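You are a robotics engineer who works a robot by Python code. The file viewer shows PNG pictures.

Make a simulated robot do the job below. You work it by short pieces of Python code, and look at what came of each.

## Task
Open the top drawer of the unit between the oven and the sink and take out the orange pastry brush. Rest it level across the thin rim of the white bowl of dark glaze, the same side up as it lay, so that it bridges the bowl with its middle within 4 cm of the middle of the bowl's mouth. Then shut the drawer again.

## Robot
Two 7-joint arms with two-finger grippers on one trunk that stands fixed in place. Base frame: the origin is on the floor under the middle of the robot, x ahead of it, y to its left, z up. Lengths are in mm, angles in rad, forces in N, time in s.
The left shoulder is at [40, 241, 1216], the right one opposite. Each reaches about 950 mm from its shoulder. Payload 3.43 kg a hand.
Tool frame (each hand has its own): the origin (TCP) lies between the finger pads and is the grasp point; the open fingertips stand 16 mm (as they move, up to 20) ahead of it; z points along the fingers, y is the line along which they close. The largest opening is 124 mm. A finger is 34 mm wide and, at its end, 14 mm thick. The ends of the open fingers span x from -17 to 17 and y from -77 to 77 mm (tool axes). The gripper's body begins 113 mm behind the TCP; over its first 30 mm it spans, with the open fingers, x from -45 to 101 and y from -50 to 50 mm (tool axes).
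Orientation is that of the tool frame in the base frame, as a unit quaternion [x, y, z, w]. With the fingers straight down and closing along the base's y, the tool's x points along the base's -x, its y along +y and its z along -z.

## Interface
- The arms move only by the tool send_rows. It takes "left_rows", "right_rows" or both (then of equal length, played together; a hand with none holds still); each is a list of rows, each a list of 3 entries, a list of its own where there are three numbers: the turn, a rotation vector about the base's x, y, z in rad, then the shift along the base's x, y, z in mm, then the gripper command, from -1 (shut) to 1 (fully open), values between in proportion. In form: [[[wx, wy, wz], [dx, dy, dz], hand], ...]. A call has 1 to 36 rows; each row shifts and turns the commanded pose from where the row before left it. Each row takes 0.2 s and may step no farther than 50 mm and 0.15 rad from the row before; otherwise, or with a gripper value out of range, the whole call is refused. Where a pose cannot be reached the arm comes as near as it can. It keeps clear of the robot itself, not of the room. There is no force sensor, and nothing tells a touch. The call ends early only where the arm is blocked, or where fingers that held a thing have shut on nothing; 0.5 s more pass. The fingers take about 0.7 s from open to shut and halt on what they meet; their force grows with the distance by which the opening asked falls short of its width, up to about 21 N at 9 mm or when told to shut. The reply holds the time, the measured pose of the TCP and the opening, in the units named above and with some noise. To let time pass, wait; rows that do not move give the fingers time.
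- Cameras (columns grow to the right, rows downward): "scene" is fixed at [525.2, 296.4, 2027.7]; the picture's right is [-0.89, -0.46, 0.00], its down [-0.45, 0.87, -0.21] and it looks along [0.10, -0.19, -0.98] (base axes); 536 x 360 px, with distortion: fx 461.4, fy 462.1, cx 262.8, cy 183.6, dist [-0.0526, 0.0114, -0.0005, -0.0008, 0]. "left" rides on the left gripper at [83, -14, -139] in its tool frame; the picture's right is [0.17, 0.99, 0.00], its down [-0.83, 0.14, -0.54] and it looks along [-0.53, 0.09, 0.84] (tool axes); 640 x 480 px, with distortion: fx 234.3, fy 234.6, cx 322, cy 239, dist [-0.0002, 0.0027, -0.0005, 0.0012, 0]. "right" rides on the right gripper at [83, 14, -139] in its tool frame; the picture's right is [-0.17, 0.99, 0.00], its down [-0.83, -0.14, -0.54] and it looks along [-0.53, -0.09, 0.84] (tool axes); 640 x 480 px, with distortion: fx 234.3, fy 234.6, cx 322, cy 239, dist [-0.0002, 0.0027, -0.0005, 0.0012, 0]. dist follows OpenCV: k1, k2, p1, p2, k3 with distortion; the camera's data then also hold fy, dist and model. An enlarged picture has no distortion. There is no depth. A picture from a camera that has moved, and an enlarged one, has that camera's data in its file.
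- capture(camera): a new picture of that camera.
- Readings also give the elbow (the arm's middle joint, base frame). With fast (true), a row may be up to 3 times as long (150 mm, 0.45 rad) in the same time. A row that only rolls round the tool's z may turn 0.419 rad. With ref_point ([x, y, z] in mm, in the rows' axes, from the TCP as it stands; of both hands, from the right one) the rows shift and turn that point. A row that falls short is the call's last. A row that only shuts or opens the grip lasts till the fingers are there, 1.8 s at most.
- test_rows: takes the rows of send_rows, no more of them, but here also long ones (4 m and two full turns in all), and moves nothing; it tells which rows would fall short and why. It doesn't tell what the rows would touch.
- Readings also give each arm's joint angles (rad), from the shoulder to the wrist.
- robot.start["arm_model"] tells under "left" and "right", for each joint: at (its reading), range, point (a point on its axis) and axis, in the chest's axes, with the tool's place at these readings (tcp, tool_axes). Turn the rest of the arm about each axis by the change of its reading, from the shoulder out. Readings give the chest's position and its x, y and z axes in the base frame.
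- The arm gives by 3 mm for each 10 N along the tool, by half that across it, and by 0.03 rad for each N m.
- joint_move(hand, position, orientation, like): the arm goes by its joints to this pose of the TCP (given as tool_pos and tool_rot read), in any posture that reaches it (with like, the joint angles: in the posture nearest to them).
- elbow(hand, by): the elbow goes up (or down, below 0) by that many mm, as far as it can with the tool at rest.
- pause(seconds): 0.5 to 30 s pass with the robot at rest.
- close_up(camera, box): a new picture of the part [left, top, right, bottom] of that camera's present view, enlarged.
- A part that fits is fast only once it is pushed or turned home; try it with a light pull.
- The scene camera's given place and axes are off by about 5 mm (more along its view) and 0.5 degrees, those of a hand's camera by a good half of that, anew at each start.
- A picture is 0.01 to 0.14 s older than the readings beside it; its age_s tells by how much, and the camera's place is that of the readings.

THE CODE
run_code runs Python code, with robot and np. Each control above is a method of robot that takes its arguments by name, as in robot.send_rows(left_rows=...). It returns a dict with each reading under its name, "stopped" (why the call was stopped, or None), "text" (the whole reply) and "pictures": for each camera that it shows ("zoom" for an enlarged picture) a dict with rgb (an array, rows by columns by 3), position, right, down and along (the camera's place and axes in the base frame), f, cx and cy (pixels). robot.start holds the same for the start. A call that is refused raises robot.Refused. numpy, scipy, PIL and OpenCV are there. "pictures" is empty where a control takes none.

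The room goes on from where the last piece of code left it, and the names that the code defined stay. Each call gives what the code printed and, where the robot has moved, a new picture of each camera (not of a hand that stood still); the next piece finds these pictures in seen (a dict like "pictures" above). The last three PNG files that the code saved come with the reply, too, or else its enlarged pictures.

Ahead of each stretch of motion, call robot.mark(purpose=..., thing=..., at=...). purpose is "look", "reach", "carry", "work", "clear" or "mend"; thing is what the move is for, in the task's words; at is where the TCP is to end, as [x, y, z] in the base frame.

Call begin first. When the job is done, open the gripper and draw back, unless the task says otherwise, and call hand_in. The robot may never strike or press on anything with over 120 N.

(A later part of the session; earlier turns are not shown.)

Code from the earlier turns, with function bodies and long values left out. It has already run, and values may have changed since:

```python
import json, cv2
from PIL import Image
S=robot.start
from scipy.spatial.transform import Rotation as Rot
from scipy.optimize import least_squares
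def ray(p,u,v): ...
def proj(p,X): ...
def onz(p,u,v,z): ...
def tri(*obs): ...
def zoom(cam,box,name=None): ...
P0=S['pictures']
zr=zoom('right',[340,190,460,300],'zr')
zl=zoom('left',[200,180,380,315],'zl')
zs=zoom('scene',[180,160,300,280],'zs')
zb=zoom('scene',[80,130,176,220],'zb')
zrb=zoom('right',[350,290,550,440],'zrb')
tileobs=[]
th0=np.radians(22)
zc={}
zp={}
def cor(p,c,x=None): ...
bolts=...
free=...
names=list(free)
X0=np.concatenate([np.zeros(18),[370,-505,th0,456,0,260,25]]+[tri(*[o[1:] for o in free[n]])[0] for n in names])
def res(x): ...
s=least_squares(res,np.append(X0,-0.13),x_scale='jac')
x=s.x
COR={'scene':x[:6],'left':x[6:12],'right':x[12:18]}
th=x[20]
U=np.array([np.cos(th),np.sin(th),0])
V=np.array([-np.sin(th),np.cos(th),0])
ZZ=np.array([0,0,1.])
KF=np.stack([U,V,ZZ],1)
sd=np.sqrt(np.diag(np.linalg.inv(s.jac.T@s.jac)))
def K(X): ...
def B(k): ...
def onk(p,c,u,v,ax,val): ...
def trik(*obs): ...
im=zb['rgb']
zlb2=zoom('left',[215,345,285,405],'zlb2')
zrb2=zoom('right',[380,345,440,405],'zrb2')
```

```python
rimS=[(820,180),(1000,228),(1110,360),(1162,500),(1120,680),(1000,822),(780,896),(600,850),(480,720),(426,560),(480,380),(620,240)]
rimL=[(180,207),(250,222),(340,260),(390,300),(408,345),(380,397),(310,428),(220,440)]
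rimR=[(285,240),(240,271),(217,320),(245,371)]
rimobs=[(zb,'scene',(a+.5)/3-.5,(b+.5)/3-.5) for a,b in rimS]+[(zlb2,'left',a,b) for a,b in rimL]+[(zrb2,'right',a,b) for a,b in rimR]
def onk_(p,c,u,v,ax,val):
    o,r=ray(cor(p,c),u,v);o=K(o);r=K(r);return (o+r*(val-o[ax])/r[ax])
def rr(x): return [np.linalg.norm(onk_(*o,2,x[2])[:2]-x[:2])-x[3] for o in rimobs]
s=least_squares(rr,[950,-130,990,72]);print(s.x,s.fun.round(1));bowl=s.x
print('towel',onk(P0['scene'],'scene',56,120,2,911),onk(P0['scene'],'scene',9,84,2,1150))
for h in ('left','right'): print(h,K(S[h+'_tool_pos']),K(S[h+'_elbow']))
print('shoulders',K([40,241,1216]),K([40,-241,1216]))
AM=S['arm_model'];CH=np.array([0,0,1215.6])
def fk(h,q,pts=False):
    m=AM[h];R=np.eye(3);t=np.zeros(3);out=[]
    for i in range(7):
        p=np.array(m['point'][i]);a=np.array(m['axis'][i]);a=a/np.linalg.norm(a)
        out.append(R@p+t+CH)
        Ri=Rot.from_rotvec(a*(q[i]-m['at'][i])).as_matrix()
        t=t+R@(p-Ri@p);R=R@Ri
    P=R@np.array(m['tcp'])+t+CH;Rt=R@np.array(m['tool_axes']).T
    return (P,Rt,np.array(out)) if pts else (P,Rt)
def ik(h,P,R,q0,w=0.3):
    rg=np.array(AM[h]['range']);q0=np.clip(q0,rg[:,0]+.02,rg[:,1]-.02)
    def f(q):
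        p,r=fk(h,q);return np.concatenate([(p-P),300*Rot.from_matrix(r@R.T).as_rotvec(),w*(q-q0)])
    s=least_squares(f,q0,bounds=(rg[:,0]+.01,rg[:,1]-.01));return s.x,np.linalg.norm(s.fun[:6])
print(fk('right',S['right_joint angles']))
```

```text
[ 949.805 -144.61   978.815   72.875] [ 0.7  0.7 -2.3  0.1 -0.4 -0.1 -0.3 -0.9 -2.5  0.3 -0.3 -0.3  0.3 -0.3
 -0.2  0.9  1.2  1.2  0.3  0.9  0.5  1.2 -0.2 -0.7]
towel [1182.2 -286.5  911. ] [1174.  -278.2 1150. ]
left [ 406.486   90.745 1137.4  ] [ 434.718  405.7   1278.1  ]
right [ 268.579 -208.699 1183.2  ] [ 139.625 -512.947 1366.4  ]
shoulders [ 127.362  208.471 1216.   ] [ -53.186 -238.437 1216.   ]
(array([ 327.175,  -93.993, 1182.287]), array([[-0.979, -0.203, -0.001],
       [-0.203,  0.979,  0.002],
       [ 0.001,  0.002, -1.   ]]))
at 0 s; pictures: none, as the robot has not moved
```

```python
from scipy.spatial.transform import Slerp, RotationSpline
from scipy.interpolate import CubicSpline, PchipInterpolator
ST=dict(S)
CMD={h:[np.array(S[h+'_tool_pos'],float),Rot.from_quat(S[h+'_tool_rot']).as_matrix(),124.] for h in ('left','right')}
def g(w): return float(np.clip(w/62-1,-1,1))
def path(start,wps,vmax=42,wmax=0.13,n=None):
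    pts=[start]+wps
    d=[0]
    for a,b in zip(pts[:-1],pts[1:]):
        d.append(d[-1]+max(np.linalg.norm(b[0]-a[0])/vmax,Rot.from_matrix(b[1]@a[1].T).magnitude()/wmax,0.05))
    d=np.array(d);L=d[-1]
    Pf=PchipInterpolator(d,np.array([K(p[0]) for p in pts]))
    Rf=Slerp(d,Rot.from_matrix([p[1] for p in pts]))
    N=n or max(int(np.ceil(L+1.5)),2)
    while True:
        w=np.ones(N)
        if N>=5: w[0]=w[-1]=0.4;w[1]=w[-2]=0.8
        elif N>=3: w[0]=w[-1]=0.6
        s=np.clip(np.concatenate([[0],np.cumsum(w)])/w.sum()*L,0,L)
        P=Pf(s)@KF.T;R=Rf(s);G=np.interp(s,d,[p[2] for p in pts])
        rows=[[(R[i+1]*R[i].inv()).as_rotvec().tolist(),(P[i+1]-P[i]).tolist(),g(G[i+1])] for i in range(N)]
        if max(np.linalg.norm(r[1]) for r in rows)<49.5 and max(np.linalg.norm(r[0]) for r in rows)<0.149: return rows
        N+=1
def show(r):
    ST.update(r)
    print('t',r['time'],'stopped',r['stopped'])
    for h in ('left','right'):
        R=Rot.from_quat(r[h+'_tool_rot']).as_matrix()
        print(h,'K',K(r[h+'_tool_pos']).round(1),'err',K(np.array(r[h+'_tool_pos'])-CMD[h][0]).round(1),'rot err',K(Rot.from_matrix(R@CMD[h][1].T).as_rotvec()),'grip',r[h+'_grip_width'],'q',r[h+'_joint angles'],'elbow',K(r[h+'_elbow']).round(0))
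def go(h,wps,test=False,**k):
    rows=path(CMD[h],wps,**k)
    if test: return robot.test_rows(**{h+'_rows':rows})
    r=robot.send_rows(**{h+'_rows':rows});CMD[h]=list(wps[-1]);show(r);return r
def Rh(tilt,yaw):
    t=np.radians(tilt);z=np.array([np.cos(t),0,-np.sin(t)]);y=np.array([np.sin(t),0,np.cos(t)])
    return z,y
def Rhandle(tilt,yaw,sgn):
    z,y=Rh(tilt,yaw);z=Rot.from_rotvec(y*np.radians(yaw)).apply(z);y=sgn*y
    return KF@np.stack([np.cross(y,z),y,z],1)
for sgn in (1,-1):
  for tilt,yaw in ((20,0),(20,20),(30,10)):
    R=Rhandle(tilt,yaw,sgn)
    a=CMD['right']
    rows=[[Rot.from_matrix(R@a[1].T).as_rotvec().tolist(),(B([679,-110,809])-80*R[:,2]-a[0]).tolist(),0],[[0,0,0],(80*R[:,2]).tolist(),0]]+[[[0,0,0],(-100*U).tolist(),0]]*4
    r=robot.test_rows(right_rows=rows)
    print(sgn,tilt,yaw,K(R[:,0]),np.linalg.norm(rows[0][0]).round(2),r['text'])
print(r.keys())
```

```text
1 20 0 [-0.  1.  0.] 1.78 right hand would fall short: row 1, 2, 3, 4, 5, 6 (row 1: joint 5 at its end (1 is at the shoulder); short by 180.0 mm and 0.646 rad; another posture of the arm reaches the last pose)
1 20 20 [-0.321  0.94   0.117] 1.64 right hand would fall short: row 1, 2 (row 1: joint 5 at its end (1 is at the shoulder); short by 75.0 mm and 0.262 rad; another posture of the arm reaches the last pose)
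1 30 10 [-0.15   0.985  0.087] 1.62 right hand would fall short: row 1, 2, 3, 4, 5, 6 (row 1: joint 5 at its end (1 is at the shoulder); short by 107.0 mm and 0.349 rad; another posture of the arm reaches the last pose)
-1 20 0 [ 0. -1.  0.] 2.04 right hand would fall short: row 1, 2, 3, 4, 5, 6 (row 1: the arm would meet the robot's body; short by 110.0 mm and 0.454 rad; another posture of the arm reaches the last pose)
-1 20 20 [ 0.321 -0.94  -0.117] 2.23 right hand would fall short: row 1, 2, 3, 4, 5, 6 (row 1: joint 5 at its end (1 is at the shoulder); short by 191.0 mm and 0.873 rad; another posture of the arm reaches the last pose)
-1 30 10 [ 0.15  -0.985 -0.087] 2.05 right hand would fall short: row 1, 2, 3, 4, 5, 6 (row 1: joint 5 at its end (1 is at the shoulder); short by 119.0 mm and 0.506 rad; another posture of the arm reaches the last pose)
dict_keys(['stopped', 'text', 'right hand would fall short', 'pictures'])
at 0 s; pictures: scene
```

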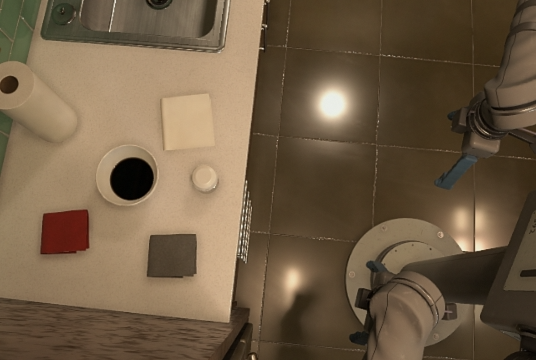

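```python
def rotm(a,t):
    Kx=np.array([[0,-a[2],a[1]],[a[2],0,-a[0]],[-a[1],a[0],0]]);return np.eye(3)+np.sin(t)*Kx+(1-np.cos(t))*Kx@Kx
AX={h:np.array(AM[h]['axis'])/np.linalg.norm(AM[h]['axis'],axis=1)[:,None] for h in AM};PT={h:np.array(AM[h]['point']) for h in AM}
TA={h:Rot.from_matrix(np.array(AM[h]['tool_axes']).T).as_matrix() for h in AM}
def fk(h,q,pts=False):
    m=AM[h];R=np.eye(3);t=np.zeros(3);out=[]
    for i in range(7):
        p=PT[h][i];out.append(R@p+t+CH)
        Ri=rotm(AX[h][i],q[i]-m['at'][i]);t=t+R@(p-Ri@p);R=R@Ri
    P=R@np.array(m['tcp'])+t+CH;Rt=R@TA[h]
    return (P,Rt,np.array(out)) if pts else (P,Rt)
def ike(h,P,R,q0,ez,we=0.02):
    rg=np.array(AM[h]['range']);q0=np.clip(q0,rg[:,0]+.02,rg[:,1]-.02)
    def f(q):
        p,r,o=fk(h,q,True);return np.concatenate([(p-P),300*Rot.from_matrix(r@R.T).as_rotvec(),[we*(o[3][2]-ez)]])
    s=least_squares(f,q0,bounds=(rg[:,0]+.01,rg[:,1]-.01),max_nfev=60);return s.x,np.linalg.norm(s.fun[:6])
qr=np.array(S['right_joint angles'])
for tilt,yaw in ((20,0),(20,20),(35,20),(45,0)):
  for br in (1,-1):
    R=Rhandle(tilt,yaw,1)
    print('tilt,yaw,branch',tilt,yaw,br)
    for uu in (679,520,340):
        best=None
        for q5 in (-2,0,2):
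          for q7 in (-1.5,1.5):
            q0=np.array([0.8,0.6,-0.8,1.3,q5,br*0.8,q7])
            q,e=ike('right',B([uu,-110,809]),R,q0,1030)
            if e<1 and q[5]*br>0:
                o=fk('right',q,True)[2];c=abs(o[3][2]-1030)
                if best is None or c<best[0]: best=(c,q,K(o[3]).round(0))
        print('  ',uu,best[1:] if best else None)
```

```text
tilt,yaw,branch 20 0 1
   679 (array([ 1.061,  0.029, -1.808,  1.211,  2.588,  1.025, -0.054]), array([ 248., -339., 1030.]))
   520 (array([ 1.054,  0.232, -1.988,  1.783,  2.32 ,  1.543, -0.171]), array([ 212., -407., 1025.]))
   340 (array([ 1.006,  0.257, -2.306,  2.166,  1.806,  2.206, -0.416]), array([ 192., -414., 1005.]))
tilt,yaw,branch 20 0 -1
   679 (array([ 1.061,  0.029, -1.808,  1.211, -0.005, -1.025, -2.647]), array([ 248., -339., 1030.]))
   520 (array([ 1.072,  0.224, -2.01 ,  1.784,  0.098, -1.554, -2.382]), array([ 217., -406., 1030.]))
   340 (array([ 1.102,  0.162, -2.411,  2.166,  0.397, -2.326, -1.789]), array([ 224., -392., 1030.]))
tilt,yaw,branch 20 20 1
   679 (array([ 1.054,  0.166, -1.745,  1.197,  2.494,  0.45 ,  0.278]), array([ 228., -385., 1030.]))
   520 (array([ 1.033,  0.431, -1.91 ,  1.79 ,  2.338,  0.898,  0.108]), array([ 169., -465., 1030.]))
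   340 (array([ 1.006,  0.559, -2.24 ,  2.196,  1.94 ,  1.395, -0.022]), array([ 126., -498., 1026.]))
tilt,yaw,branch 20 20 -1
   679 (array([ 1.054,  0.166, -1.745,  1.197, -0.419, -0.451, -2.635]), array([ 228., -385., 1030.]))
   520 (array([ 1.033,  0.431, -1.91 ,  1.79 , -0.33 , -0.899, -2.56 ]), array([ 169., -465., 1030.]))
   340 (array([ 1.027,  0.544, -2.266,  2.196, -0.396, -1.418, -2.342]), array([ 132., -496., 1030.]))
tilt,yaw,branch 35 20 1
   679 (array([ 1.037,  0.16 , -1.536,  1.21 , -2.799,  0.504, -0.73 ]), array([ 229., -383., 1030.]))
   520 (array([ 1.206,  0.404, -1.956,  1.837,  2.852,  0.844, -0.031]), array([ 200., -468., 1081.]))
   340 (array([ 0.978,  0.634, -2.02 ,  2.295,  2.439,  1.231, -0.208]), array([ 107., -513., 1030.]))
tilt,yaw,branch 35 20 -1
   679 (array([ 1.037,  0.16 , -1.535,  1.21 ,  0.599, -0.505,  2.668]), array([ 229., -383., 1030.]))
   520 (array([ 1.041,  0.448, -1.753,  1.837,  0.23 , -0.839, -2.992]), array([ 170., -470., 1037.]))
   340 (array([ 0.978,  0.634, -2.021,  2.295, -0.022, -1.232, -2.669]), array([ 107., -513., 1030.]))
tilt,yaw,branch 45 0 1
   679 (array([ 1.253, -0.026, -1.804,  1.159, -2.852,  1.   , -0.541]), array([ 281., -331., 1095.]))
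   520 (array([ 0.874,  0.255, -1.493,  1.814,  2.852,  1.55 , -0.814]), array([ 182., -401.,  985.]))
   340 (array([ 1.058,  0.337, -2.006,  2.294,  2.526,  1.977, -0.491]), array([ 192., -440., 1030.]))
tilt,yaw,branch 45 0 -1
   679 (array([ 1.027, -0.015, -1.436,  1.159,  0.678, -1.134,  2.895]), array([ 253., -323., 1030.]))
   520 (array([ 1.042,  0.252, -1.678,  1.814,  0.677, -1.505, -2.88 ]), array([ 212., -412., 1030.]))
   340 (array([ 1.058,  0.337, -2.006,  2.295,  0.684, -1.978, -2.333]), array([ 192., -440., 1030.]))
at 0 s; pictures: none, as the robot has not moved
```

```python
RH=Rhandle(20,10,1)
Pg=B([679,-100,809]);Ppre=Pg-90*RH[:,2]
qpre,e=ike('right',Ppre,RH,np.array([1.06,.2,-1.9,1.6,-.1,-1.1,-2.5]),1080);print(qpre,e)
for s in np.linspace(0,1,11):
    p,r,o=fk('right',qr+(qpre-qr)*s,True)
    a=CMD['right'][0];d=(Ppre-a)/np.linalg.norm(Ppre-a)
    print(round(s,1),K(p).round(0),K(r[:,2]).round(2),'wrist',K(o[5]).round(0),'dev',np.linalg.norm(np.cross(p-a,d)).round(0))
def jrows(h,qa,qb,N,w0,w1):
    w=np.ones(N);w[0]=w[-1]=0.4;w[1]=w[-2]=0.8
    ss=np.concatenate([[0],np.cumsum(w)])/w.sum()
    F=[fk(h,qa+(qb-qa)*s) for s in ss]
    return [[Rot.from_matrix(F[i+1][1]@F[i][1].T).as_rotvec().tolist(),(F[i+1][0]-F[i][0]).tolist(),g(w0+(w1-w0)*ss[i+1])] for i in range(N)]
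rows=jrows('right',qr,qpre,24,124,40)
print(max(np.linalg.norm(r[1]) for r in rows),max(np.linalg.norm(r[0]) for r in rows))
print(robot.test_rows(right_rows=rows+[[[0,0,0],(90*RH[:,2]).tolist(),0]]+[[[0,0,0],(-50*U).tolist(),0]]*9)['text'])
```

```text
[ 1.224  0.243 -2.004  1.651 -0.022 -1.092 -2.46 ] 4.5134388084037975e-12
0.0 [ 268. -210. 1182.] [-0.  0. -1.] wrist [ 268. -210. 1427.] dev 1.0
0.1 [ 294. -156. 1152.] [-0.05  0.23 -0.97] wrist [ 306. -211. 1391.] dev 44.0
0.2 [ 317.  -99. 1131.] [-0.09  0.46 -0.88] wrist [ 339. -211. 1348.] dev 94.0
0.3 [ 346.  -46. 1120.] [-0.08  0.67 -0.74] wrist [ 367. -210. 1301.] dev 141.0
0.4 [ 384.   -5. 1112.] [-0.01  0.83 -0.56] wrist [ 388. -207. 1250.] dev 178.0
0.5 [ 433.   21. 1099.] [ 0.13  0.91 -0.39] wrist [ 402. -202. 1196.] dev 201.0
0.6 [ 488.   26. 1075.] [ 0.32  0.91 -0.27] wrist [ 409. -196. 1140.] dev 205.0
0.7 [ 541.   12. 1034.] [ 0.54  0.82 -0.21] wrist [ 409. -189. 1084.] dev 185.0
0.8 [581. -20. 976.] [ 0.73  0.65 -0.21] wrist [ 402. -180. 1028.] dev 142.0
0.9 [600. -65. 908.] [ 0.86  0.43 -0.27] wrist [ 389. -170.  974.] dev 78.0
1.0 [ 596. -116.  839.] [ 0.93  0.17 -0.34] wrist [ 369. -158.  922.] dev 0.0
38.43577061591338 0.12237682491882845
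right hand would fall short: row 21, 22, 23, 24, 25, 26, 27, 28, 29, 30, 31, 32, 33, 34 (row 21: joint 5 at its end (1 is at the shoulder); short by 19.0 mm and 0.07 rad; no clear posture reaches the last pose from here; it does with the tool turned by [-0.14, 0.227, 0.017] rad about the base axes)
at 0 s; pictures: scene
```

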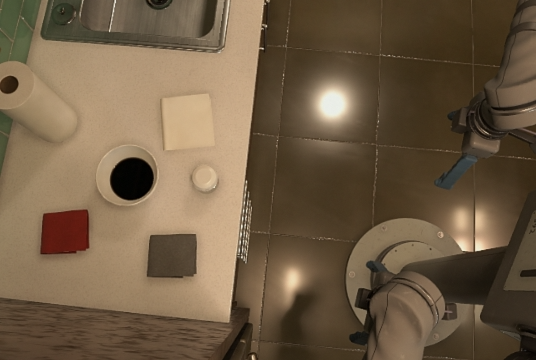

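```python
def hand_pts(w=124):
    pts=[]
    for s in (-1,1):
        for f in np.linspace(0,1,8):
            for xx in (-17,17):
                pts.append([xx,s*((w/2+15)*(1-f)+55*f),19-132*f])
    for xx in (-45,0,50,101):
        for yy in (-50,0,50):
            for zz in (-113,-143,-175): pts.append([xx,yy,zz])
    for a in np.linspace(0,6.28,8,endpoint=False):
        for zz in (-210,-245,-280): pts.append([50*np.cos(a),50*np.sin(a),zz])
    return np.array(pts)
from scipy.spatial.distance import cdist
HP=hand_pts()
LP=HP@CMD['left'][1].T+CMD['left'][0]
RH=Rhandle(20,15,1);Pg=B([679,-115,809])
out=[]
for pu,pv,pz in ((500,-165,875),(500,-200,875),(480,-230,870),(450,-200,880),(520,-220,850),(450,-180,850)):
  for yaw in (15,30):
    for ez in (1000,1080):
        Rm=Rhandle(20,yaw,1)
        qm,e=ike('right',B([pu,pv,pz]),Rm,np.array([1.06,.2,-1.9,1.6,-.1,-1.1,-2.5]),ez)
        F=[fk('right',qr+(qm-qr)*s) for s in np.linspace(0,1,30)]
        dmin=min(cdist(HP@r.T+p,LP).min() for p,r in F)
        a=F[0][0];d=(F[-1][0]-a)/np.linalg.norm(F[-1][0]-a)
        dev=max(np.linalg.norm(np.cross(p-a,d)) for p,r in F)
        Ln=sum(np.linalg.norm(F[i+1][0]-F[i][0]) for i in range(29))+np.linalg.norm(F[-1][0]-Pg)
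        print((pu,pv,pz),yaw,ez,qm.round(2),'clear',round(dmin),'dev',round(dev),'len',round(Ln))
```

```text
(500, -165, 875) 15 1000 [ 0.86  0.63 -1.57  2.04 -0.09 -0.93 -2.99] clear 8 dev 200 len 829
(500, -165, 875) 15 1080 [ 1.17  0.58 -1.93  2.04 -0.13 -1.06 -2.6 ] clear 8 dev 190 len 791
(500, -165, 875) 30 1000 [ 0.95  0.71 -1.61  1.94 -0.27 -0.43 -2.99] clear 29 dev 154 len 736
(500, -165, 875) 30 1080 [ 1.13  0.69 -1.85  1.94 -0.47 -0.52 -2.62] clear 21 dev 139 len 700
(500, -200, 875) 15 1000 [ 0.88  0.71 -1.56  2.04 -0.11 -0.84 -2.99] clear 24 dev 191 len 827
(500, -200, 875) 15 1080 [ 1.14  0.68 -1.88  2.04 -0.19 -0.94 -2.66] clear 14 dev 183 len 791
(500, -200, 875) 30 1000 [ 0.94  0.78 -1.59  1.92 -0.32 -0.33 -2.99] clear 44 dev 147 len 735
(500, -200, 875) 30 1080 [ 1.1   0.77 -1.78  1.92 -0.55 -0.4  -2.63] clear 40 dev 133 len 701
(480, -230, 870) 15 1000 [ 0.84  0.8  -1.54  2.07 -0.18 -0.76 -2.99] clear 37 dev 180 len 834
(480, -230, 870) 15 1080 [ 1.1   0.78 -1.86  2.07 -0.27 -0.86 -2.68] clear 29 dev 173 len 800
(480, -230, 870) 30 1000 [ 0.88  0.87 -1.53  1.95 -0.39 -0.25 -2.99] clear 59 dev 139 len 746
(480, -230, 870) 30 1080 [ 1.05  0.86 -1.75  1.95 -0.69 -0.33 -2.57] clear 59 dev 124 len 710
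(450, -200, 880) 15 1000 [ 0.8   0.79 -1.55  2.18 -0.15 -0.9  -2.99] clear 30 dev 184 len 842
(450, -200, 880) 15 1080 [ 1.12  0.75 -1.92  2.18 -0.21 -1.03 -2.65] clear 16 dev 178 len 807
(450, -200, 880) 30 1000 [ 0.88  0.88 -1.58  2.07 -0.34 -0.39 -2.99] clear 50 dev 141 len 747
(450, -200, 880) 30 1080 [ 1.05  0.87 -1.79  2.07 -0.53 -0.46 -2.69] clear 46 dev 130 len 718
(520, -220, 850) 15 1000 [ 0.85  0.7  -1.54  1.92 -0.19 -0.71 -2.99] clear 28 dev 188 len 824
(520, -220, 850) 15 1080 [ 1.15  0.66 -1.91  1.92 -0.3  -0.84 -2.58] clear 18 dev 177 len 784
(520, -220, 850) 30 1000 [ 0.88  0.75 -1.51  1.79 -0.42 -0.2  -2.99] clear 48 dev 146 len 741
(520, -220, 850) 30 1080 [ 1.12  0.73 -1.83  1.79 -0.86 -0.35 -2.32] clear 55 dev 121 len 693
(450, -180, 850) 15 1000 [ 0.75  0.73 -1.58  2.11 -0.24 -0.91 -2.95] clear 18 dev 186 len 838
(450, -180, 850) 15 1080 [ 1.17  0.64 -2.07  2.11 -0.26 -1.14 -2.47] clear 2 dev 180 len 806
(450, -180, 850) 30 1000 [ 0.78  0.81 -1.54  2.02 -0.41 -0.4  -2.99] clear 41 dev 144 len 755
(450, -180, 850) 30 1080 [ 1.11  0.77 -1.95  2.02 -0.67 -0.59 -2.45] clear 40 dev 126 len 716
at 0 s; pictures: none, as the robot has not moved
```

```python
Rm=Rhandle(20,28,1);Pm=B([520,-222,855])
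qm,e=ike('right',Pm,Rm,np.array([1.06,.2,-1.9,1.6,-.1,-1.1,-2.5]),1080)
F=[fk('right',qr+(qm-qr)*s) for s in np.linspace(0,1,30)]
print(qm,e,min(cdist(HP@r.T+p,LP).min() for p,r in F))
RH=Rhandle(20,12,1);Pg=B([678,-105,809])
robot.mark(purpose='reach',thing='handle of the top drawer',at=Pg.round(1).tolist())
def jm(h,P,R,q):
    r=robot.joint_move(hand=h,position=np.array(P).tolist(),orientation=Rot.from_matrix(R).as_quat().tolist(),like=np.array(q).tolist())
    CMD[h]=[np.array(P),R,CMD[h][2]];show(r);return r
r=jm('right',Pm,Rm,qm);print(r['text'])
```

```text
[ 1.113  0.739 -1.82   1.823 -0.699 -0.393 -2.46 ] 2.5261911503951795e-12 45.768860044815845
t 3.9 stopped None
left K [ 406.5   90.7 1137.4] err [0. 0. 0.] rot err [0. 0. 0.] grip 124.0 q [1.808, 1.021, -1.262, 2.293, -2.009, 2.363, -2.459] elbow [ 429.  406. 1275.]
right K [ 520.2 -222.2  854.3] err [ 0.2 -0.2 -0.7] rot err [-0.001  0.     0.001] grip 123.9 q [1.117, 0.738, -1.826, 1.82, -0.712, -0.393, -2.445] elbow [ 100. -546. 1079.]
time: 3.9
left_tool_pos: [342.9, 236.4, 1137.4]
left_tool_rot: [-0.104, 0.995, 0.0, 0.001]
left_grip_width: 124.0
left_joint angles: [1.808, 1.021, -1.262, 2.293, -2.009, 2.363, -2.459]
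left_elbow: [245.6, 537.2, 1275.1]
right_tool_pos: [565.6, -11.2, 854.3]
right_tool_rot: [0.329, 0.737, 0.572, 0.147]
right_grip_width: 123.9
right_joint angles: [1.117, 0.738, -1.826, 1.82, -0.712, -0.393, -2.445]
right_elbow: [297.8, -468.9, 1079.2]
chest position: [0.4, -0.9, 1215.2]
chest axes: [[1.0, 0.0, 0.0], [0.0, 1.0, 0.0], [0.0, 0.0, 1.0]]
at 4 s; pictures: scene, right
```

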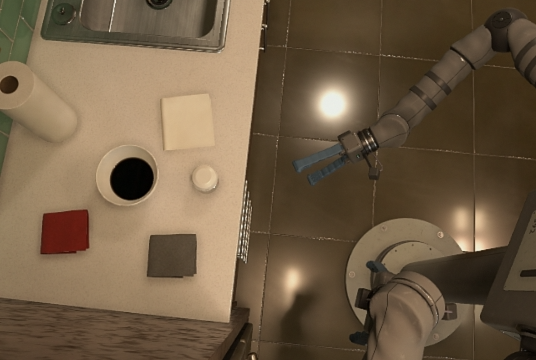

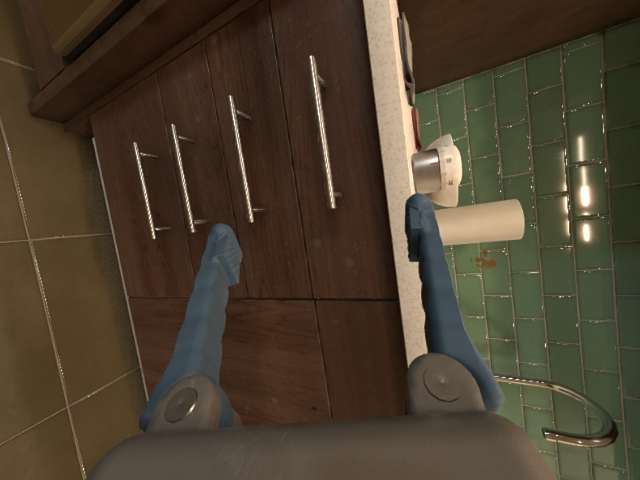

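```python
P1=dict(seen)
def ann(z,c,pts,name,col=(0,255,255),r=3):
    im=z['rgb'].copy()
    for q in proj(cor(z,c),np.array(pts)@KF.T):
        if np.all(np.abs(q)<3000): cv2.circle(im,(int(round(q[0])),int(round(q[1]))),r,col,1)
    Image.fromarray(im).save(name+'.png')
def circ(b,n=36): return [[b[0]+b[3]*np.cos(a),b[1]+b[3]*np.sin(a),b[2]] for a in np.linspace(0,2*np.pi,n,endpoint=False)]
z1=zoom('right',[260,40,440,220]);ann(z1,'right',[[679,-195,809],[679,6.5,809],[715,-14,809],[715,-175,809],[678,-100,911],[678,-100,882.5]],'a')
z1b=zoom('right',[400,125,500,215]);ann(z1b,'right',circ(bowl),'b',r=1)
rows=path(CMD['right'],[(Pg-55*RH[:,2],RH,40),(Pg,RH,34)])
print(len(rows),robot.test_rows(right_rows=rows+[[[0,0,0],(-40*U).tolist(),-1]]*11)['text'])
```

```text
7 every row is in reach
at 4 s; pictures: scene, a.png, b.png
```

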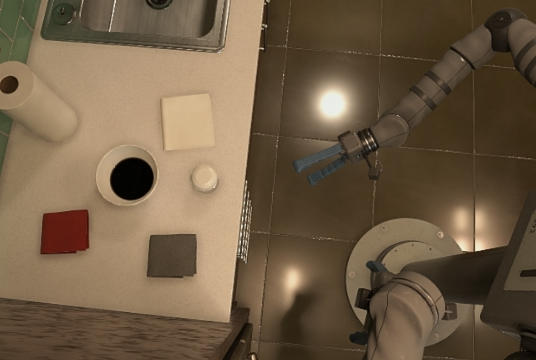

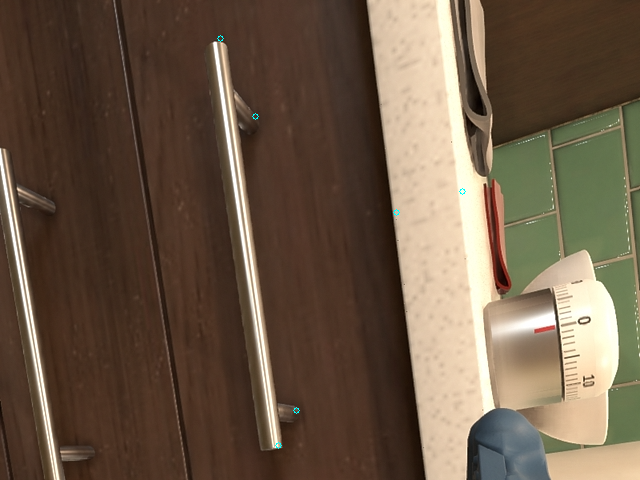

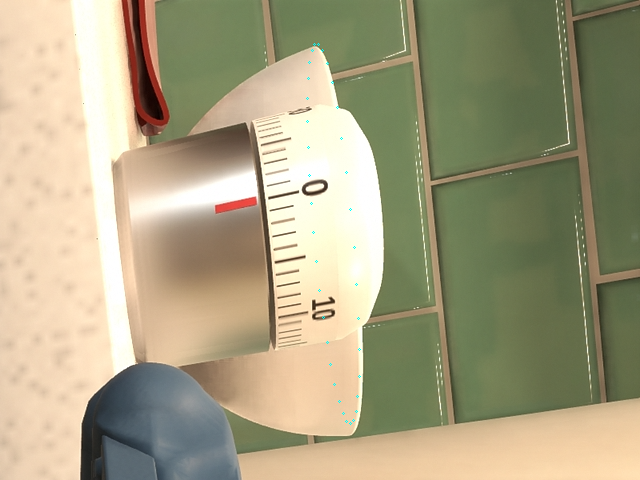

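```python
print(trik((z1,'right',270,448),(zr,'right',201.5,392),(zs,'scene',287,62)),trik((z1,'right',218,43),(zl,'left',317,281.5),(zs,'scene',262.5,289)))
Pg=B([678,-105,807.5])
rows=path(CMD['right'],[(Pg-100*RH[:,2]-15*V,RH,42),(Pg-50*RH[:,2],RH,36),(Pg,RH,36)],n=9)
r=robot.send_rows(right_rows=rows+[[[0,0,0],[0,0,0],-1]]);CMD['right']=[Pg,RH,0];show(r)
```

```text
(array([ 680. , -195.7,  805. ]), [0.8, 1.0, 0.5]) (array([680.4,   7.5, 807.1]), [1.3, 2.5, 3.6])
t 6.9 stopped None
left K [ 406.7   90.8 1137.3] err [ 0.2  0.  -0.1] rot err [0. 0. 0.] grip 124.0 q [1.808, 1.021, -1.262, 2.293, -2.009, 2.363, -2.459] elbow [ 429.  406. 1275.]
right K [ 679.7 -104.5  803.5] err [ 1.7  0.5 -4. ] rot err [-0.002  0.004 -0.002] grip 6.8 q [1.117, 0.094, -1.883, 1.215, -0.199, -0.726, -2.56] elbow [ 250. -367. 1046.]
at 7 s; pictures: scene, right
```

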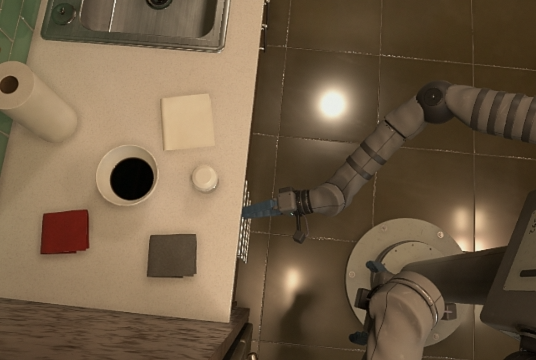

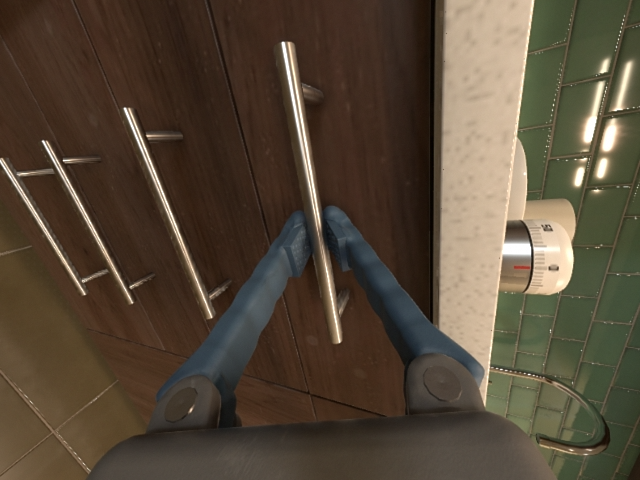

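```python
Pp=B([400,-105,803.5])
robot.mark(purpose='work',thing='top drawer',at=Pp.round(1).tolist())
st=np.array([5,12,20,26,30,31,31,31,30,26,20,12,4.]);st*=278/st.sum()
rows=[[[0,0,0],(-s*U+(np.array([0,0,-4.]) if i==0 else 0)).tolist(),-1] for i,s in enumerate(st)]
r=robot.send_rows(right_rows=rows);CMD['right']=[Pp,RH,0];show(r)
```

```text
t 9.9 stopped None
left K [ 406.6   90.7 1137.4] err [ 0.1 -0.   0. ] rot err [0. 0. 0.] grip 124.0 q [1.808, 1.021, -1.262, 2.293, -2.009, 2.363, -2.459] elbow [ 429.  406. 1275.]
right K [ 402.3 -104.6  804.4] err [2.3 0.4 0.9] rot err [-0.003  0.001 -0.002] grip 5.7 q [0.838, 0.504, -1.944, 2.079, -0.269, -1.375, -2.581] elbow [ 115. -469.  984.]
at 10 s; pictures: scene, right
```

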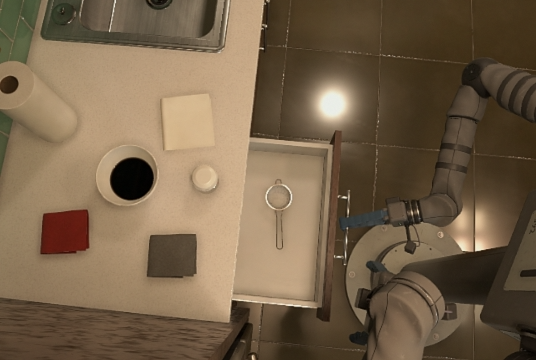

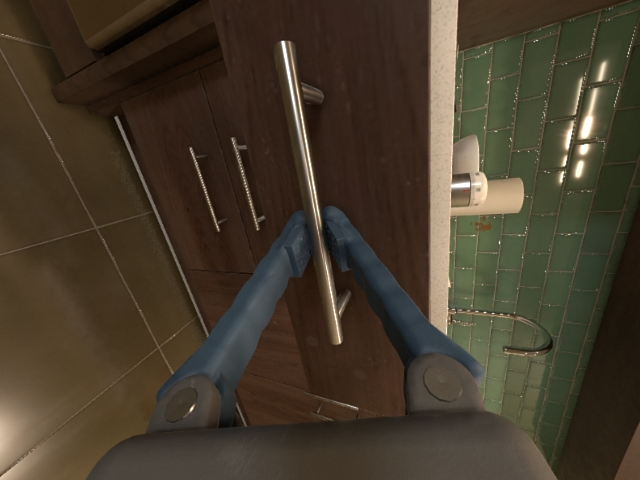

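```python
pl=robot.capture(camera='left')['pictures']['left'];Image.fromarray(pl['rgb']).save('a.png')
z2=zoom('left',[130,140,370,320],'b')
```

```text
at 10 s; pictures: a.png, b.png
```

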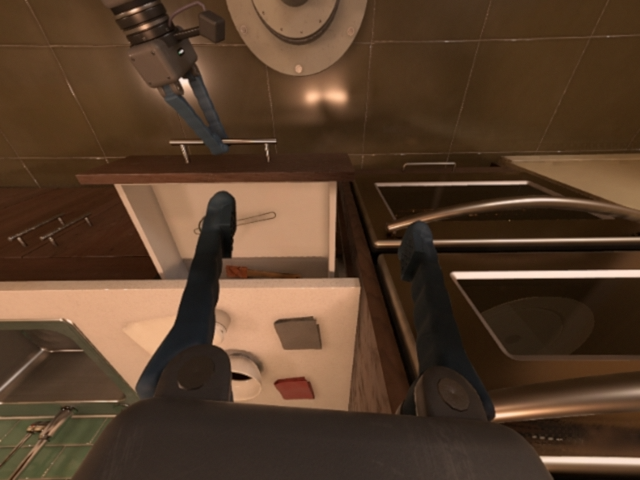

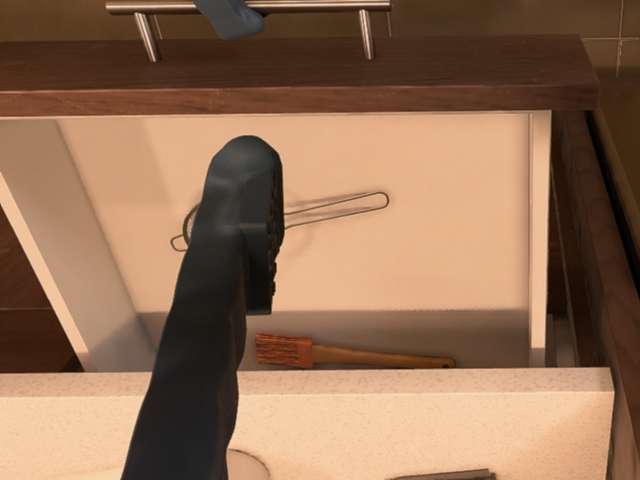

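```python
zd=zoom('scene',[225,125,355,325],'a')
z3=zoom('left',[215,245,315,300],'b')
print('strainer end',trik((z2,'left',388,199),(seen['scene'],'scene',279,249)))
for zf in (760,770):
    print(onk(z2,'left',256,349,2,zf),onk(z2,'left',455,365,2,zf))
print('front top',onk(z2,'left',599,108,2,878),onk(z2,'left',597,85,2,878))
print(robot.test_rows(right_rows=[[[0,0,0],(-20*U).tolist(),-1]]*10)['text'])
```

```text
strainer end (array([574.1, -23.6, 769.5]), [0.4, 0.4])
[ 756.8 -189.1  760. ] [782.5  24.3 760. ]
[ 748.4 -183.7  770. ] [773.6  25.6 770. ]
front top [455.7 148.  878. ] [440.5 145.8 878. ]
right hand would fall short: row 9, 10 (row 9: the arm would meet the robot's body; short by 12.0 mm and 0.0 rad; no clear posture reaches the last pose from here; it does with the tool turned by [0.087, 0.035, 0.244] rad about the base axes)
at 10 s; pictures: scene, a.png, b.png
```

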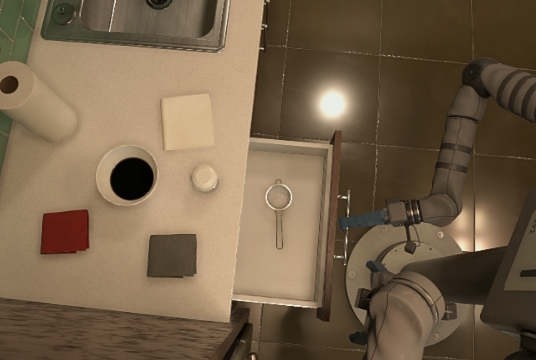

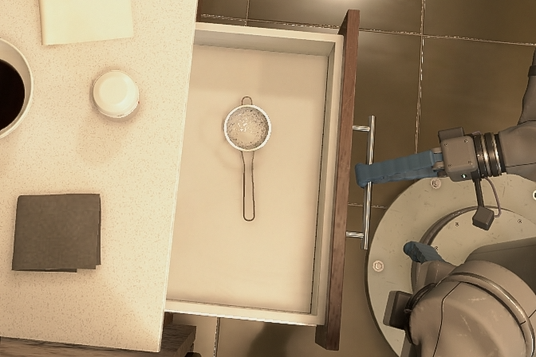

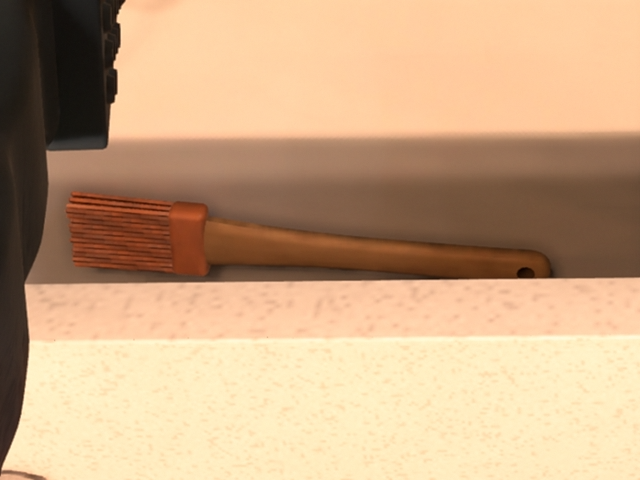

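```python
robot.mark(purpose='work',thing='top drawer',at=B([250,-105,803.5]).round(1).tolist())
def pull(st):
    r=robot.send_rows(right_rows=[[[0,0,0],(-s*U).tolist(),-1] for s in st]);CMD['right'][0]=CMD['right'][0]-sum(st)*U;show(r)
    return K(np.array(r['right_tool_pos'])-CMD['right'][0])[0],r
e,r=pull([8,18,24,22,15,9,4])
```

```text
t 12.0 stopped None
left K [ 406.6   90.7 1137.4] err [ 0.1 -0.   0. ] rot err [0. 0. 0.] grip 124.0 q [1.81, 1.021, -1.262, 2.293, -2.009, 2.363, -2.459] elbow [ 429.  406. 1275.]
right K [ 301.3 -105.6  804.2] err [ 1.3 -0.6  0.7] rot err [-0.003  0.001 -0.002] grip 5.7 q [0.681, 0.604, -2.028, 2.238, -0.422, -1.529, -2.576] elbow [  51. -480.  961.]
at 12 s; pictures: scene, right
```

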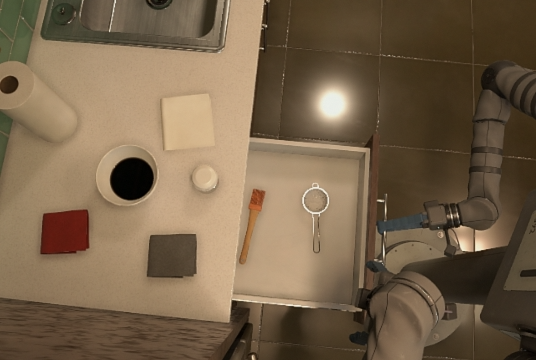

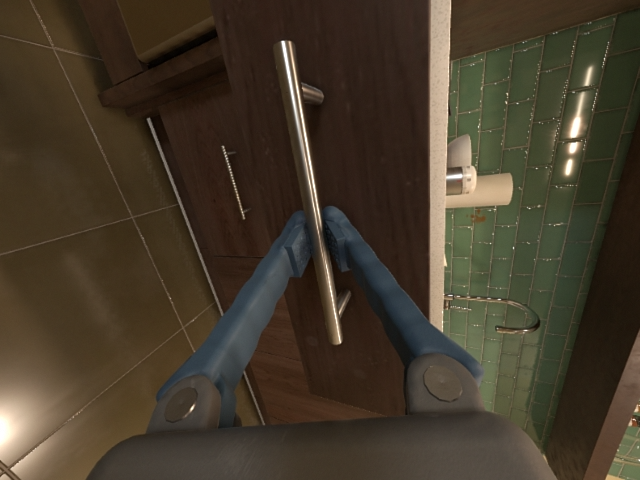

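```python
z4s=zoom('scene',[205,180,300,270],'a')
z4l=zoom('left',[205,205,315,275],'b')
z4w=zoom('left',[110,110,380,310],'c')
```

```text
at 12 s; pictures: a.png, b.png, c.png
```

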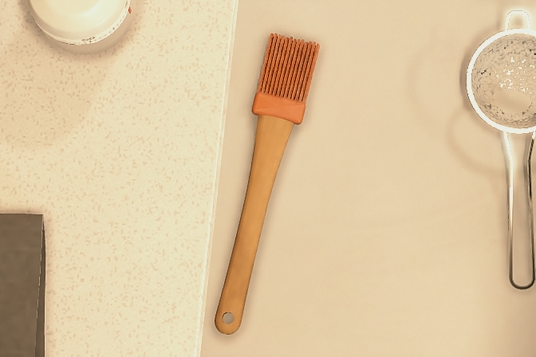

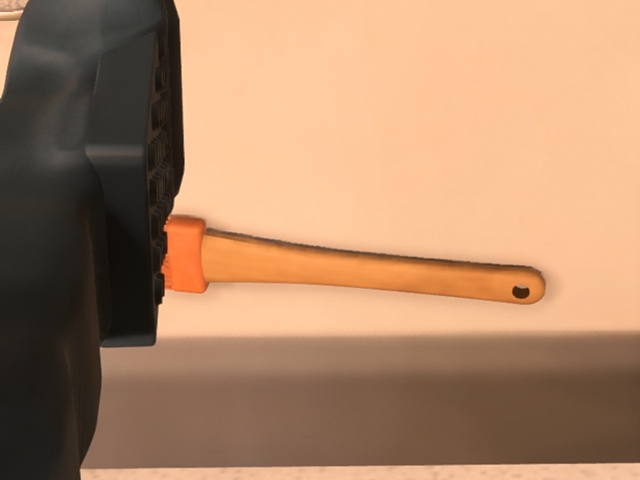

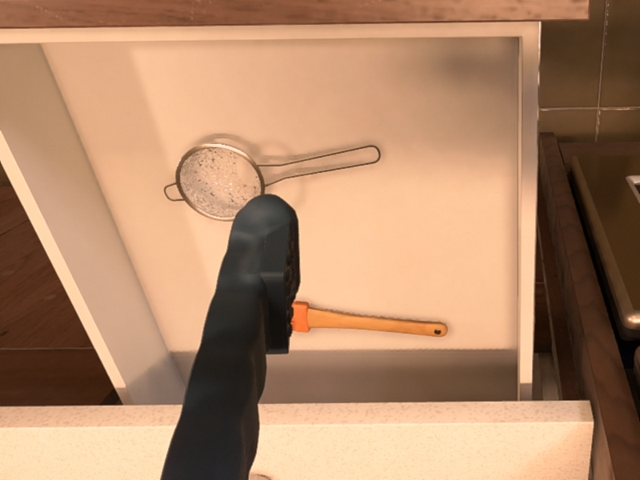

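```python
print('hole',trik((z4s,'scene',228.3,317.7),(z4l,'left',520.5,292)))
print('ferrule corners',trik((z4s,'scene',253,112),(z4l,'left',204,293)),trik((z4s,'scene',300,123),(z4l,'left',202,222)))
print(robot.test_rows(right_rows=[[[0,0,0],(-19*U).tolist(),-1]]*3)['text'])
for i in range(3):
    e,r=pull([6,8,5])
    if e>4 or r['stopped']: break
```

```text
hole (array([669.1,  16.2, 778.7]), [0.5, 0.5])
ferrule corners (array([ 667. , -125.2,  779.6]), [0.6, 0.6]) (array([ 634.2, -121.7,  772.3]), [0.6, 0.6])
every row is in reach
t 13.0 stopped None
left K [ 406.6   90.6 1137.4] err [ 0.1 -0.2  0. ] rot err [0. 0. 0.] grip 124.0 q [1.808, 1.021, -1.262, 2.293, -2.007, 2.363, -2.459] elbow [ 429.  406. 1275.]
right K [ 280.5 -105.7  804.6] err [-0.5 -0.7  1.1] rot err [-0.001  0.001 -0.003] grip 5.7 q [0.648, 0.621, -2.049, 2.258, -0.459, -1.557, -2.573] elbow [  41. -481.  956.]
t 14.1 stopped None
left K [ 406.6   90.6 1137.3] err [ 0.1 -0.2 -0.1] rot err [0. 0. 0.] grip 124.0 q [1.808, 1.021, -1.262, 2.293, -2.009, 2.363, -2.459] elbow [ 429.  406. 1275.]
right K [ 263.3 -105.8  804. ] err [ 1.3 -0.8  0.5] rot err [-0.001  0.001 -0.003] grip 5.7 q [0.616, 0.637, -2.072, 2.276, -0.497, -1.581, -2.569] elbow [  29. -484.  952.]
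t 15.2 stopped None
left K [ 406.6   90.6 1137.4] err [ 0.1 -0.2  0. ] rot err [0. 0. 0.] grip 124.0 q [1.808, 1.021, -1.262, 2.293, -2.007, 2.363, -2.459] elbow [ 429.  406. 1275.]
right K [ 245.8 -104.9  804.2] err [2.8 0.1 0.7] rot err [-0.002 -0.001 -0.005] grip 5.7 q [0.585, 0.651, -2.094, 2.29, -0.538, -1.604, -2.564] elbow [  17. -481.  948.]
at 15 s; pictures: scene, right
```

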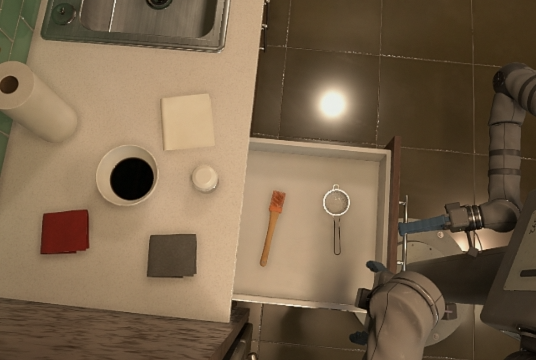

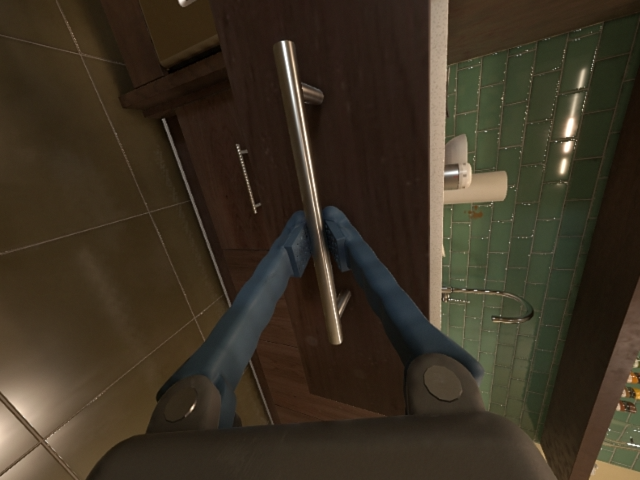

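```python
z5s=zoom('scene',[225,183,320,273],'a')
z5l=zoom('left',[205,185,315,260],'b')
z5w=zoom('left',[330,170,640,480],'c')
```

```text
at 15 s; pictures: a.png, b.png, c.png
```

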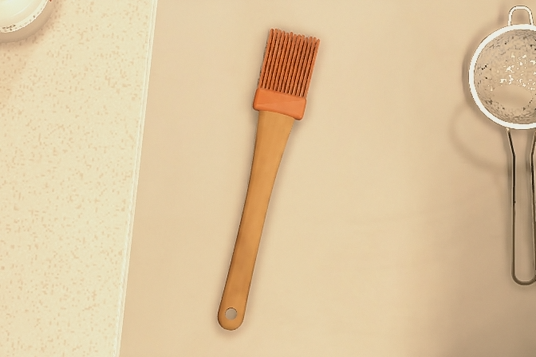

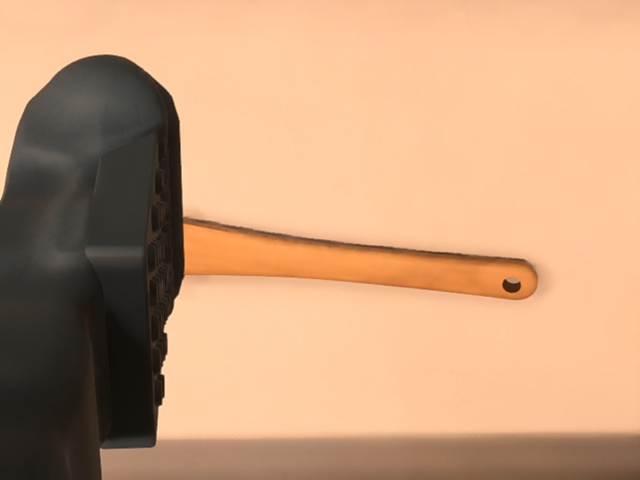

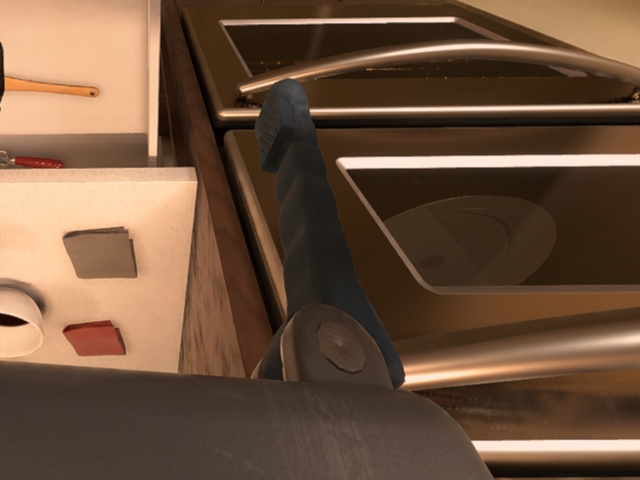

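```python
hole=trik((z5s,'scene',231,313),(z5l,'left',511.5,285.5));print(hole)
for n,(a,b) in dict(end=(229,330),tip=(295,33),fer1=(281.5,93),fer2=(277,114),l=(233.5,250),r=(256.5,254),ferL=(254,100),ferR=(305,109)).items(): print(n,onk(z5s,'scene',a,b,2,778))
for zz in (840,850,860,870):
    print(zz,'inner',onk(z4w,'left',522,60,2,zz),onk(z4w,'left',520.5,390,2,zz),onk(zd,'scene',170,299.5,2,zz),'outer',onk(z4w,'left',533,390,2,zz),onk(zd,'scene',170,310,2,zz))
for zz in (765,770,775):
    print('floor edge right',zz,onk(z4w,'left',70,112,2,zz),onk(zd,'scene',250,49,2,zz))
print('oven upper handle',onk(z5w,'left',405,365,0,625),onk(z5w,'left',639,338,0,600),onk(z5w,'left',490,49,2,752))
z6=zoom('scene',[385,180,520,270],'a')
z6b=zoom('left',[150,250,300,300],'b')
z6c=zoom('left',[100,0,260,110],'c')
```

```text
(array([613.2,  16.1, 778.9]), [0.8, 0.8])
end [613.3  26.7 778. ]
tip [ 587.1 -181.   778. ]
fer1 [ 592.7 -137.8  778. ]
fer2 [ 594.4 -122.9  778. ]
l [615.4 -26.9 778. ]
r [599.6 -25.7 778. ]
ferL [ 611.2 -131.1  778. ]
ferR [ 575.5 -128.2  778. ]
840 inner [385.7 105.9 840. ] [701.  106.4 840. ] [674.8 102.7 840. ] outer [701.2 119.4 840. ] [673.2 117.  840. ]
850 inner [384.2 105.6 850. ] [692.4 106.1 850. ] [674.2 102.5 850. ] outer [692.6 118.7 850. ] [672.6 116.7 850. ]
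860 inner [382.8 105.3 860. ] [683.7 105.7 860. ] [673.5 102.3 860. ] outer [683.9 118.1 860. ] [672.  116.3 860. ]
870 inner [381.3 104.9 870. ] [675.1 105.4 870. ] [672.9 102.1 870. ] outer [675.3 117.5 870. ] [671.3 116.  870. ]
floor edge right 765 [ 434.7 -296.4  765. ] [ 594.7 -296.4  765. ]
floor edge right 770 [ 433.6 -292.6  770. ] [ 594.7 -294.9  770. ]
floor edge right 775 [ 432.5 -288.8  775. ] [ 594.7 -293.5  775. ]
oven upper handle [ 625.   283.4 1157. ] [ 600.   441.2 1151.5] [556.7 641.2 752. ]
at 15 s; pictures: a.png, b.png, c.png
```

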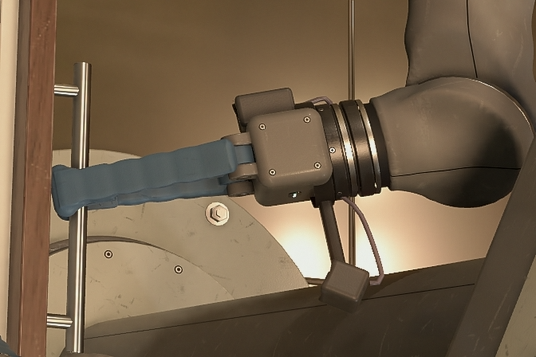

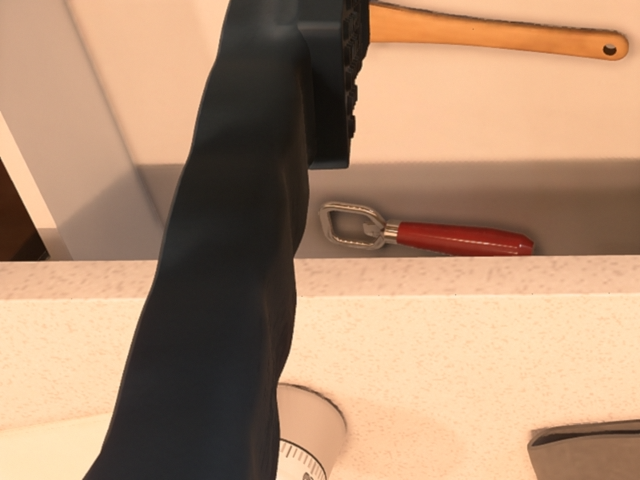

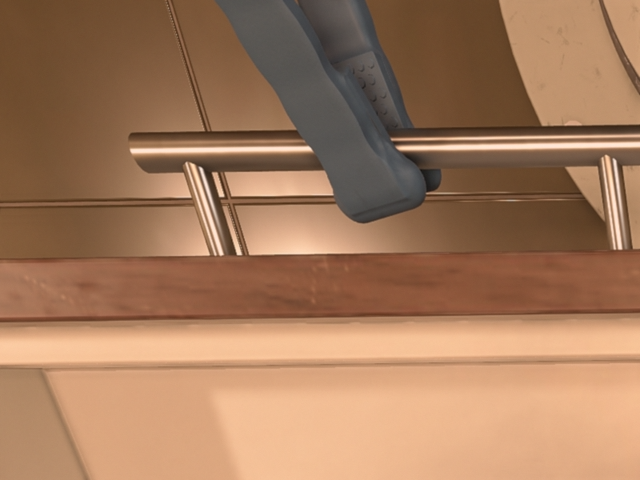

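```python
print('right wall top',onk(z4w,'left',123,388,1,-293.5),onk(z4w,'left',2,132,1,-293.5),onk(zd,'scene',250,35,1,-293.5))
print('front inner corner',onk(z4w,'left',522,37,2,860),onk(zd,'scene',319,314,2,860))
def Rg(az,tilt,lean=0):
    a=np.radians(az);t=np.radians(tilt);f=np.array([np.cos(a),np.sin(a),0])
    z=f*np.sin(t)-ZZ*np.cos(t);x=f*np.cos(t)+ZZ*np.sin(t)
    R=np.stack([x,np.cross(z,x),z],1)
    return KF@Rot.from_rotvec(f*np.radians(lean)).as_matrix()@R
bend=np.array([613.9,26.7,778]);btip=np.array([587.1,-181,778]);bd=(btip-bend)/np.linalg.norm(btip-bend);baz=np.degrees(np.arctan2(bd[1],bd[0]));print(baz)
RG=Rg(baz+3,41,-3);PG=bend+54*bd;PG[2]=794
print('wrist',PG-245*K(RG[:,2]),'y',K(RG[:,1]))
def longrows(start,wps):
    pts=[start]+wps
    return [[Rot.from_matrix(b[1]@a[1].T).as_rotvec().tolist(),(b[0]-a[0]).tolist(),0] for a,b in zip(pts[:-1],pts[1:])]
sh=K([40,241,1216]);paz=np.degrees(np.arctan2(bowl[1]-sh[1],bowl[0]-sh[0]));pf=np.array([np.cos(np.radians(paz)),np.sin(np.radians(paz)),0]);print(paz)
for sc in (120,112,104,96,88):
    PP=np.array([bowl[0],bowl[1],1003])-(sc-54)*pf;RP=Rg(paz,41,0)
    w=[(B(PG+[0,0,70]),RG,36),(B(PG),RG,36),(B(PG+[0,-15,240]),RG,0),(B(PP+[0,0,35]),RP,0),(B(PP),RP,0)]
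    print(sc,np.linalg.norm(PP-245*K(RP[:,2])-sh).round(0),robot.test_rows(left_rows=longrows(CMD['left'],w))['text'])
```

```text
right wall top [ 683.3 -293.5  851.2] [ 430.9 -293.5  846.5] [ 596.8 -293.5  848.1]
front inner corner [368.3 105.2 860. ] [466.7 101.8 860. ]
-97.35237935989235
wrist [628.837 132.681 978.65 ] y [-0.996  0.076  0.052]
-23.234171575829823
120 669.0 every row is in reach
112 677.0 every row is in reach
104 685.0 every row is in reach
96 693.0 every row is in reach
88 701.0 every row is in reach
at 15 s; pictures: scene
```

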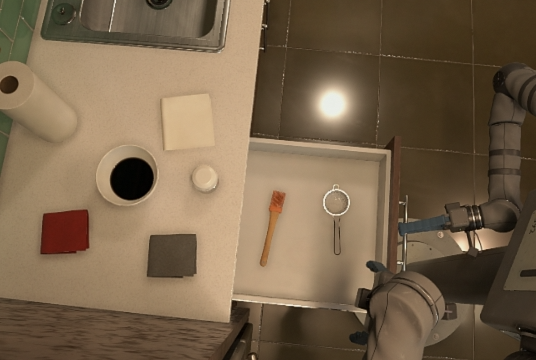

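```python
RG=Rg(baz+4,43,3);PG=bend+56*bd;PG[2]=794
print('wrist',PG-245*K(RG[:,2]))
BOX={'counter':([678,-2000,882],[1320,170,911]),'cab':([660,174,0],[1320,1000,2200]),'door':([643,215,300],[700,1000,1400]),'ohandle':([590,255,1135],[645,900,1175]),
'wall':([300,102,760],[800,119,850]),'front':([280,-337,737],[302,148,880]),'timer':([735,-195,911],[805,-125,978]),'bowl':([876,-219,911],[1024,-71,980]),'towel':([1120,-340,911],[1240,-220,1150])}
def gpts(w):
    p=[]
    for s in (-1,1):
        for f in np.linspace(0,1,8):
            for xx in (-17,17): p.append([xx,s*((w/2+15)*(1-f)+45*f),19-132*f,0])
    for xx in (-45,0,30):
        for yy in (-50,0,50):
            for zz in (-113,-128,-143,-160): p.append([xx,yy,zz,0])
    p+= [[85,-14,-150,28],[0,0,-190,33],[0,0,-215,40],[0,0,-245,44]]
    return np.array(p)
def clear(start,rows):
    P,R=start[0].copy(),start[1].copy();m={k:(1e9,0) for k in BOX}
    for i,r in enumerate(rows):
        P=P+r[1];R=Rot.from_rotvec(r[0]).as_matrix()@R;G=gpts((r[2]+1)*62)
        X=(G[:,:3]@R.T+P)@KF
        for k,(lo,hi) in BOX.items():
            d=(np.linalg.norm(np.maximum(0,np.maximum(np.array(lo)-X,X-np.array(hi))),axis=1)-G[:,3]).min()
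            if d<m[k][0]: m[k]=(round(d),i)
    return m
Rmid=Slerp([0,1],Rot.from_matrix([CMD['left'][1],RG]))(0.88).as_matrix()
wps=[(B(PG+[-22,0,115]),Rmid,48),(B(PG+[0,0,50]),RG,40)]
rows=path(CMD['left'],wps);print(len(rows),clear(CMD['left'],rows+[[[0,0,0],[0,0,-50],g(40)]]));print(robot.test_rows(left_rows=rows)['text'])
```

```text
wrist [607.143 138.512 972.936]
16 {'counter': (18, 16), 'cab': (20, 16), 'door': (40, 15), 'ohandle': (93, 12), 'wall': (9, 16), 'front': (211, 9), 'timer': (130, 13), 'bowl': (239, 15), 'towel': (511, 15)}
every row is in reach
at 15 s; pictures: scene
```

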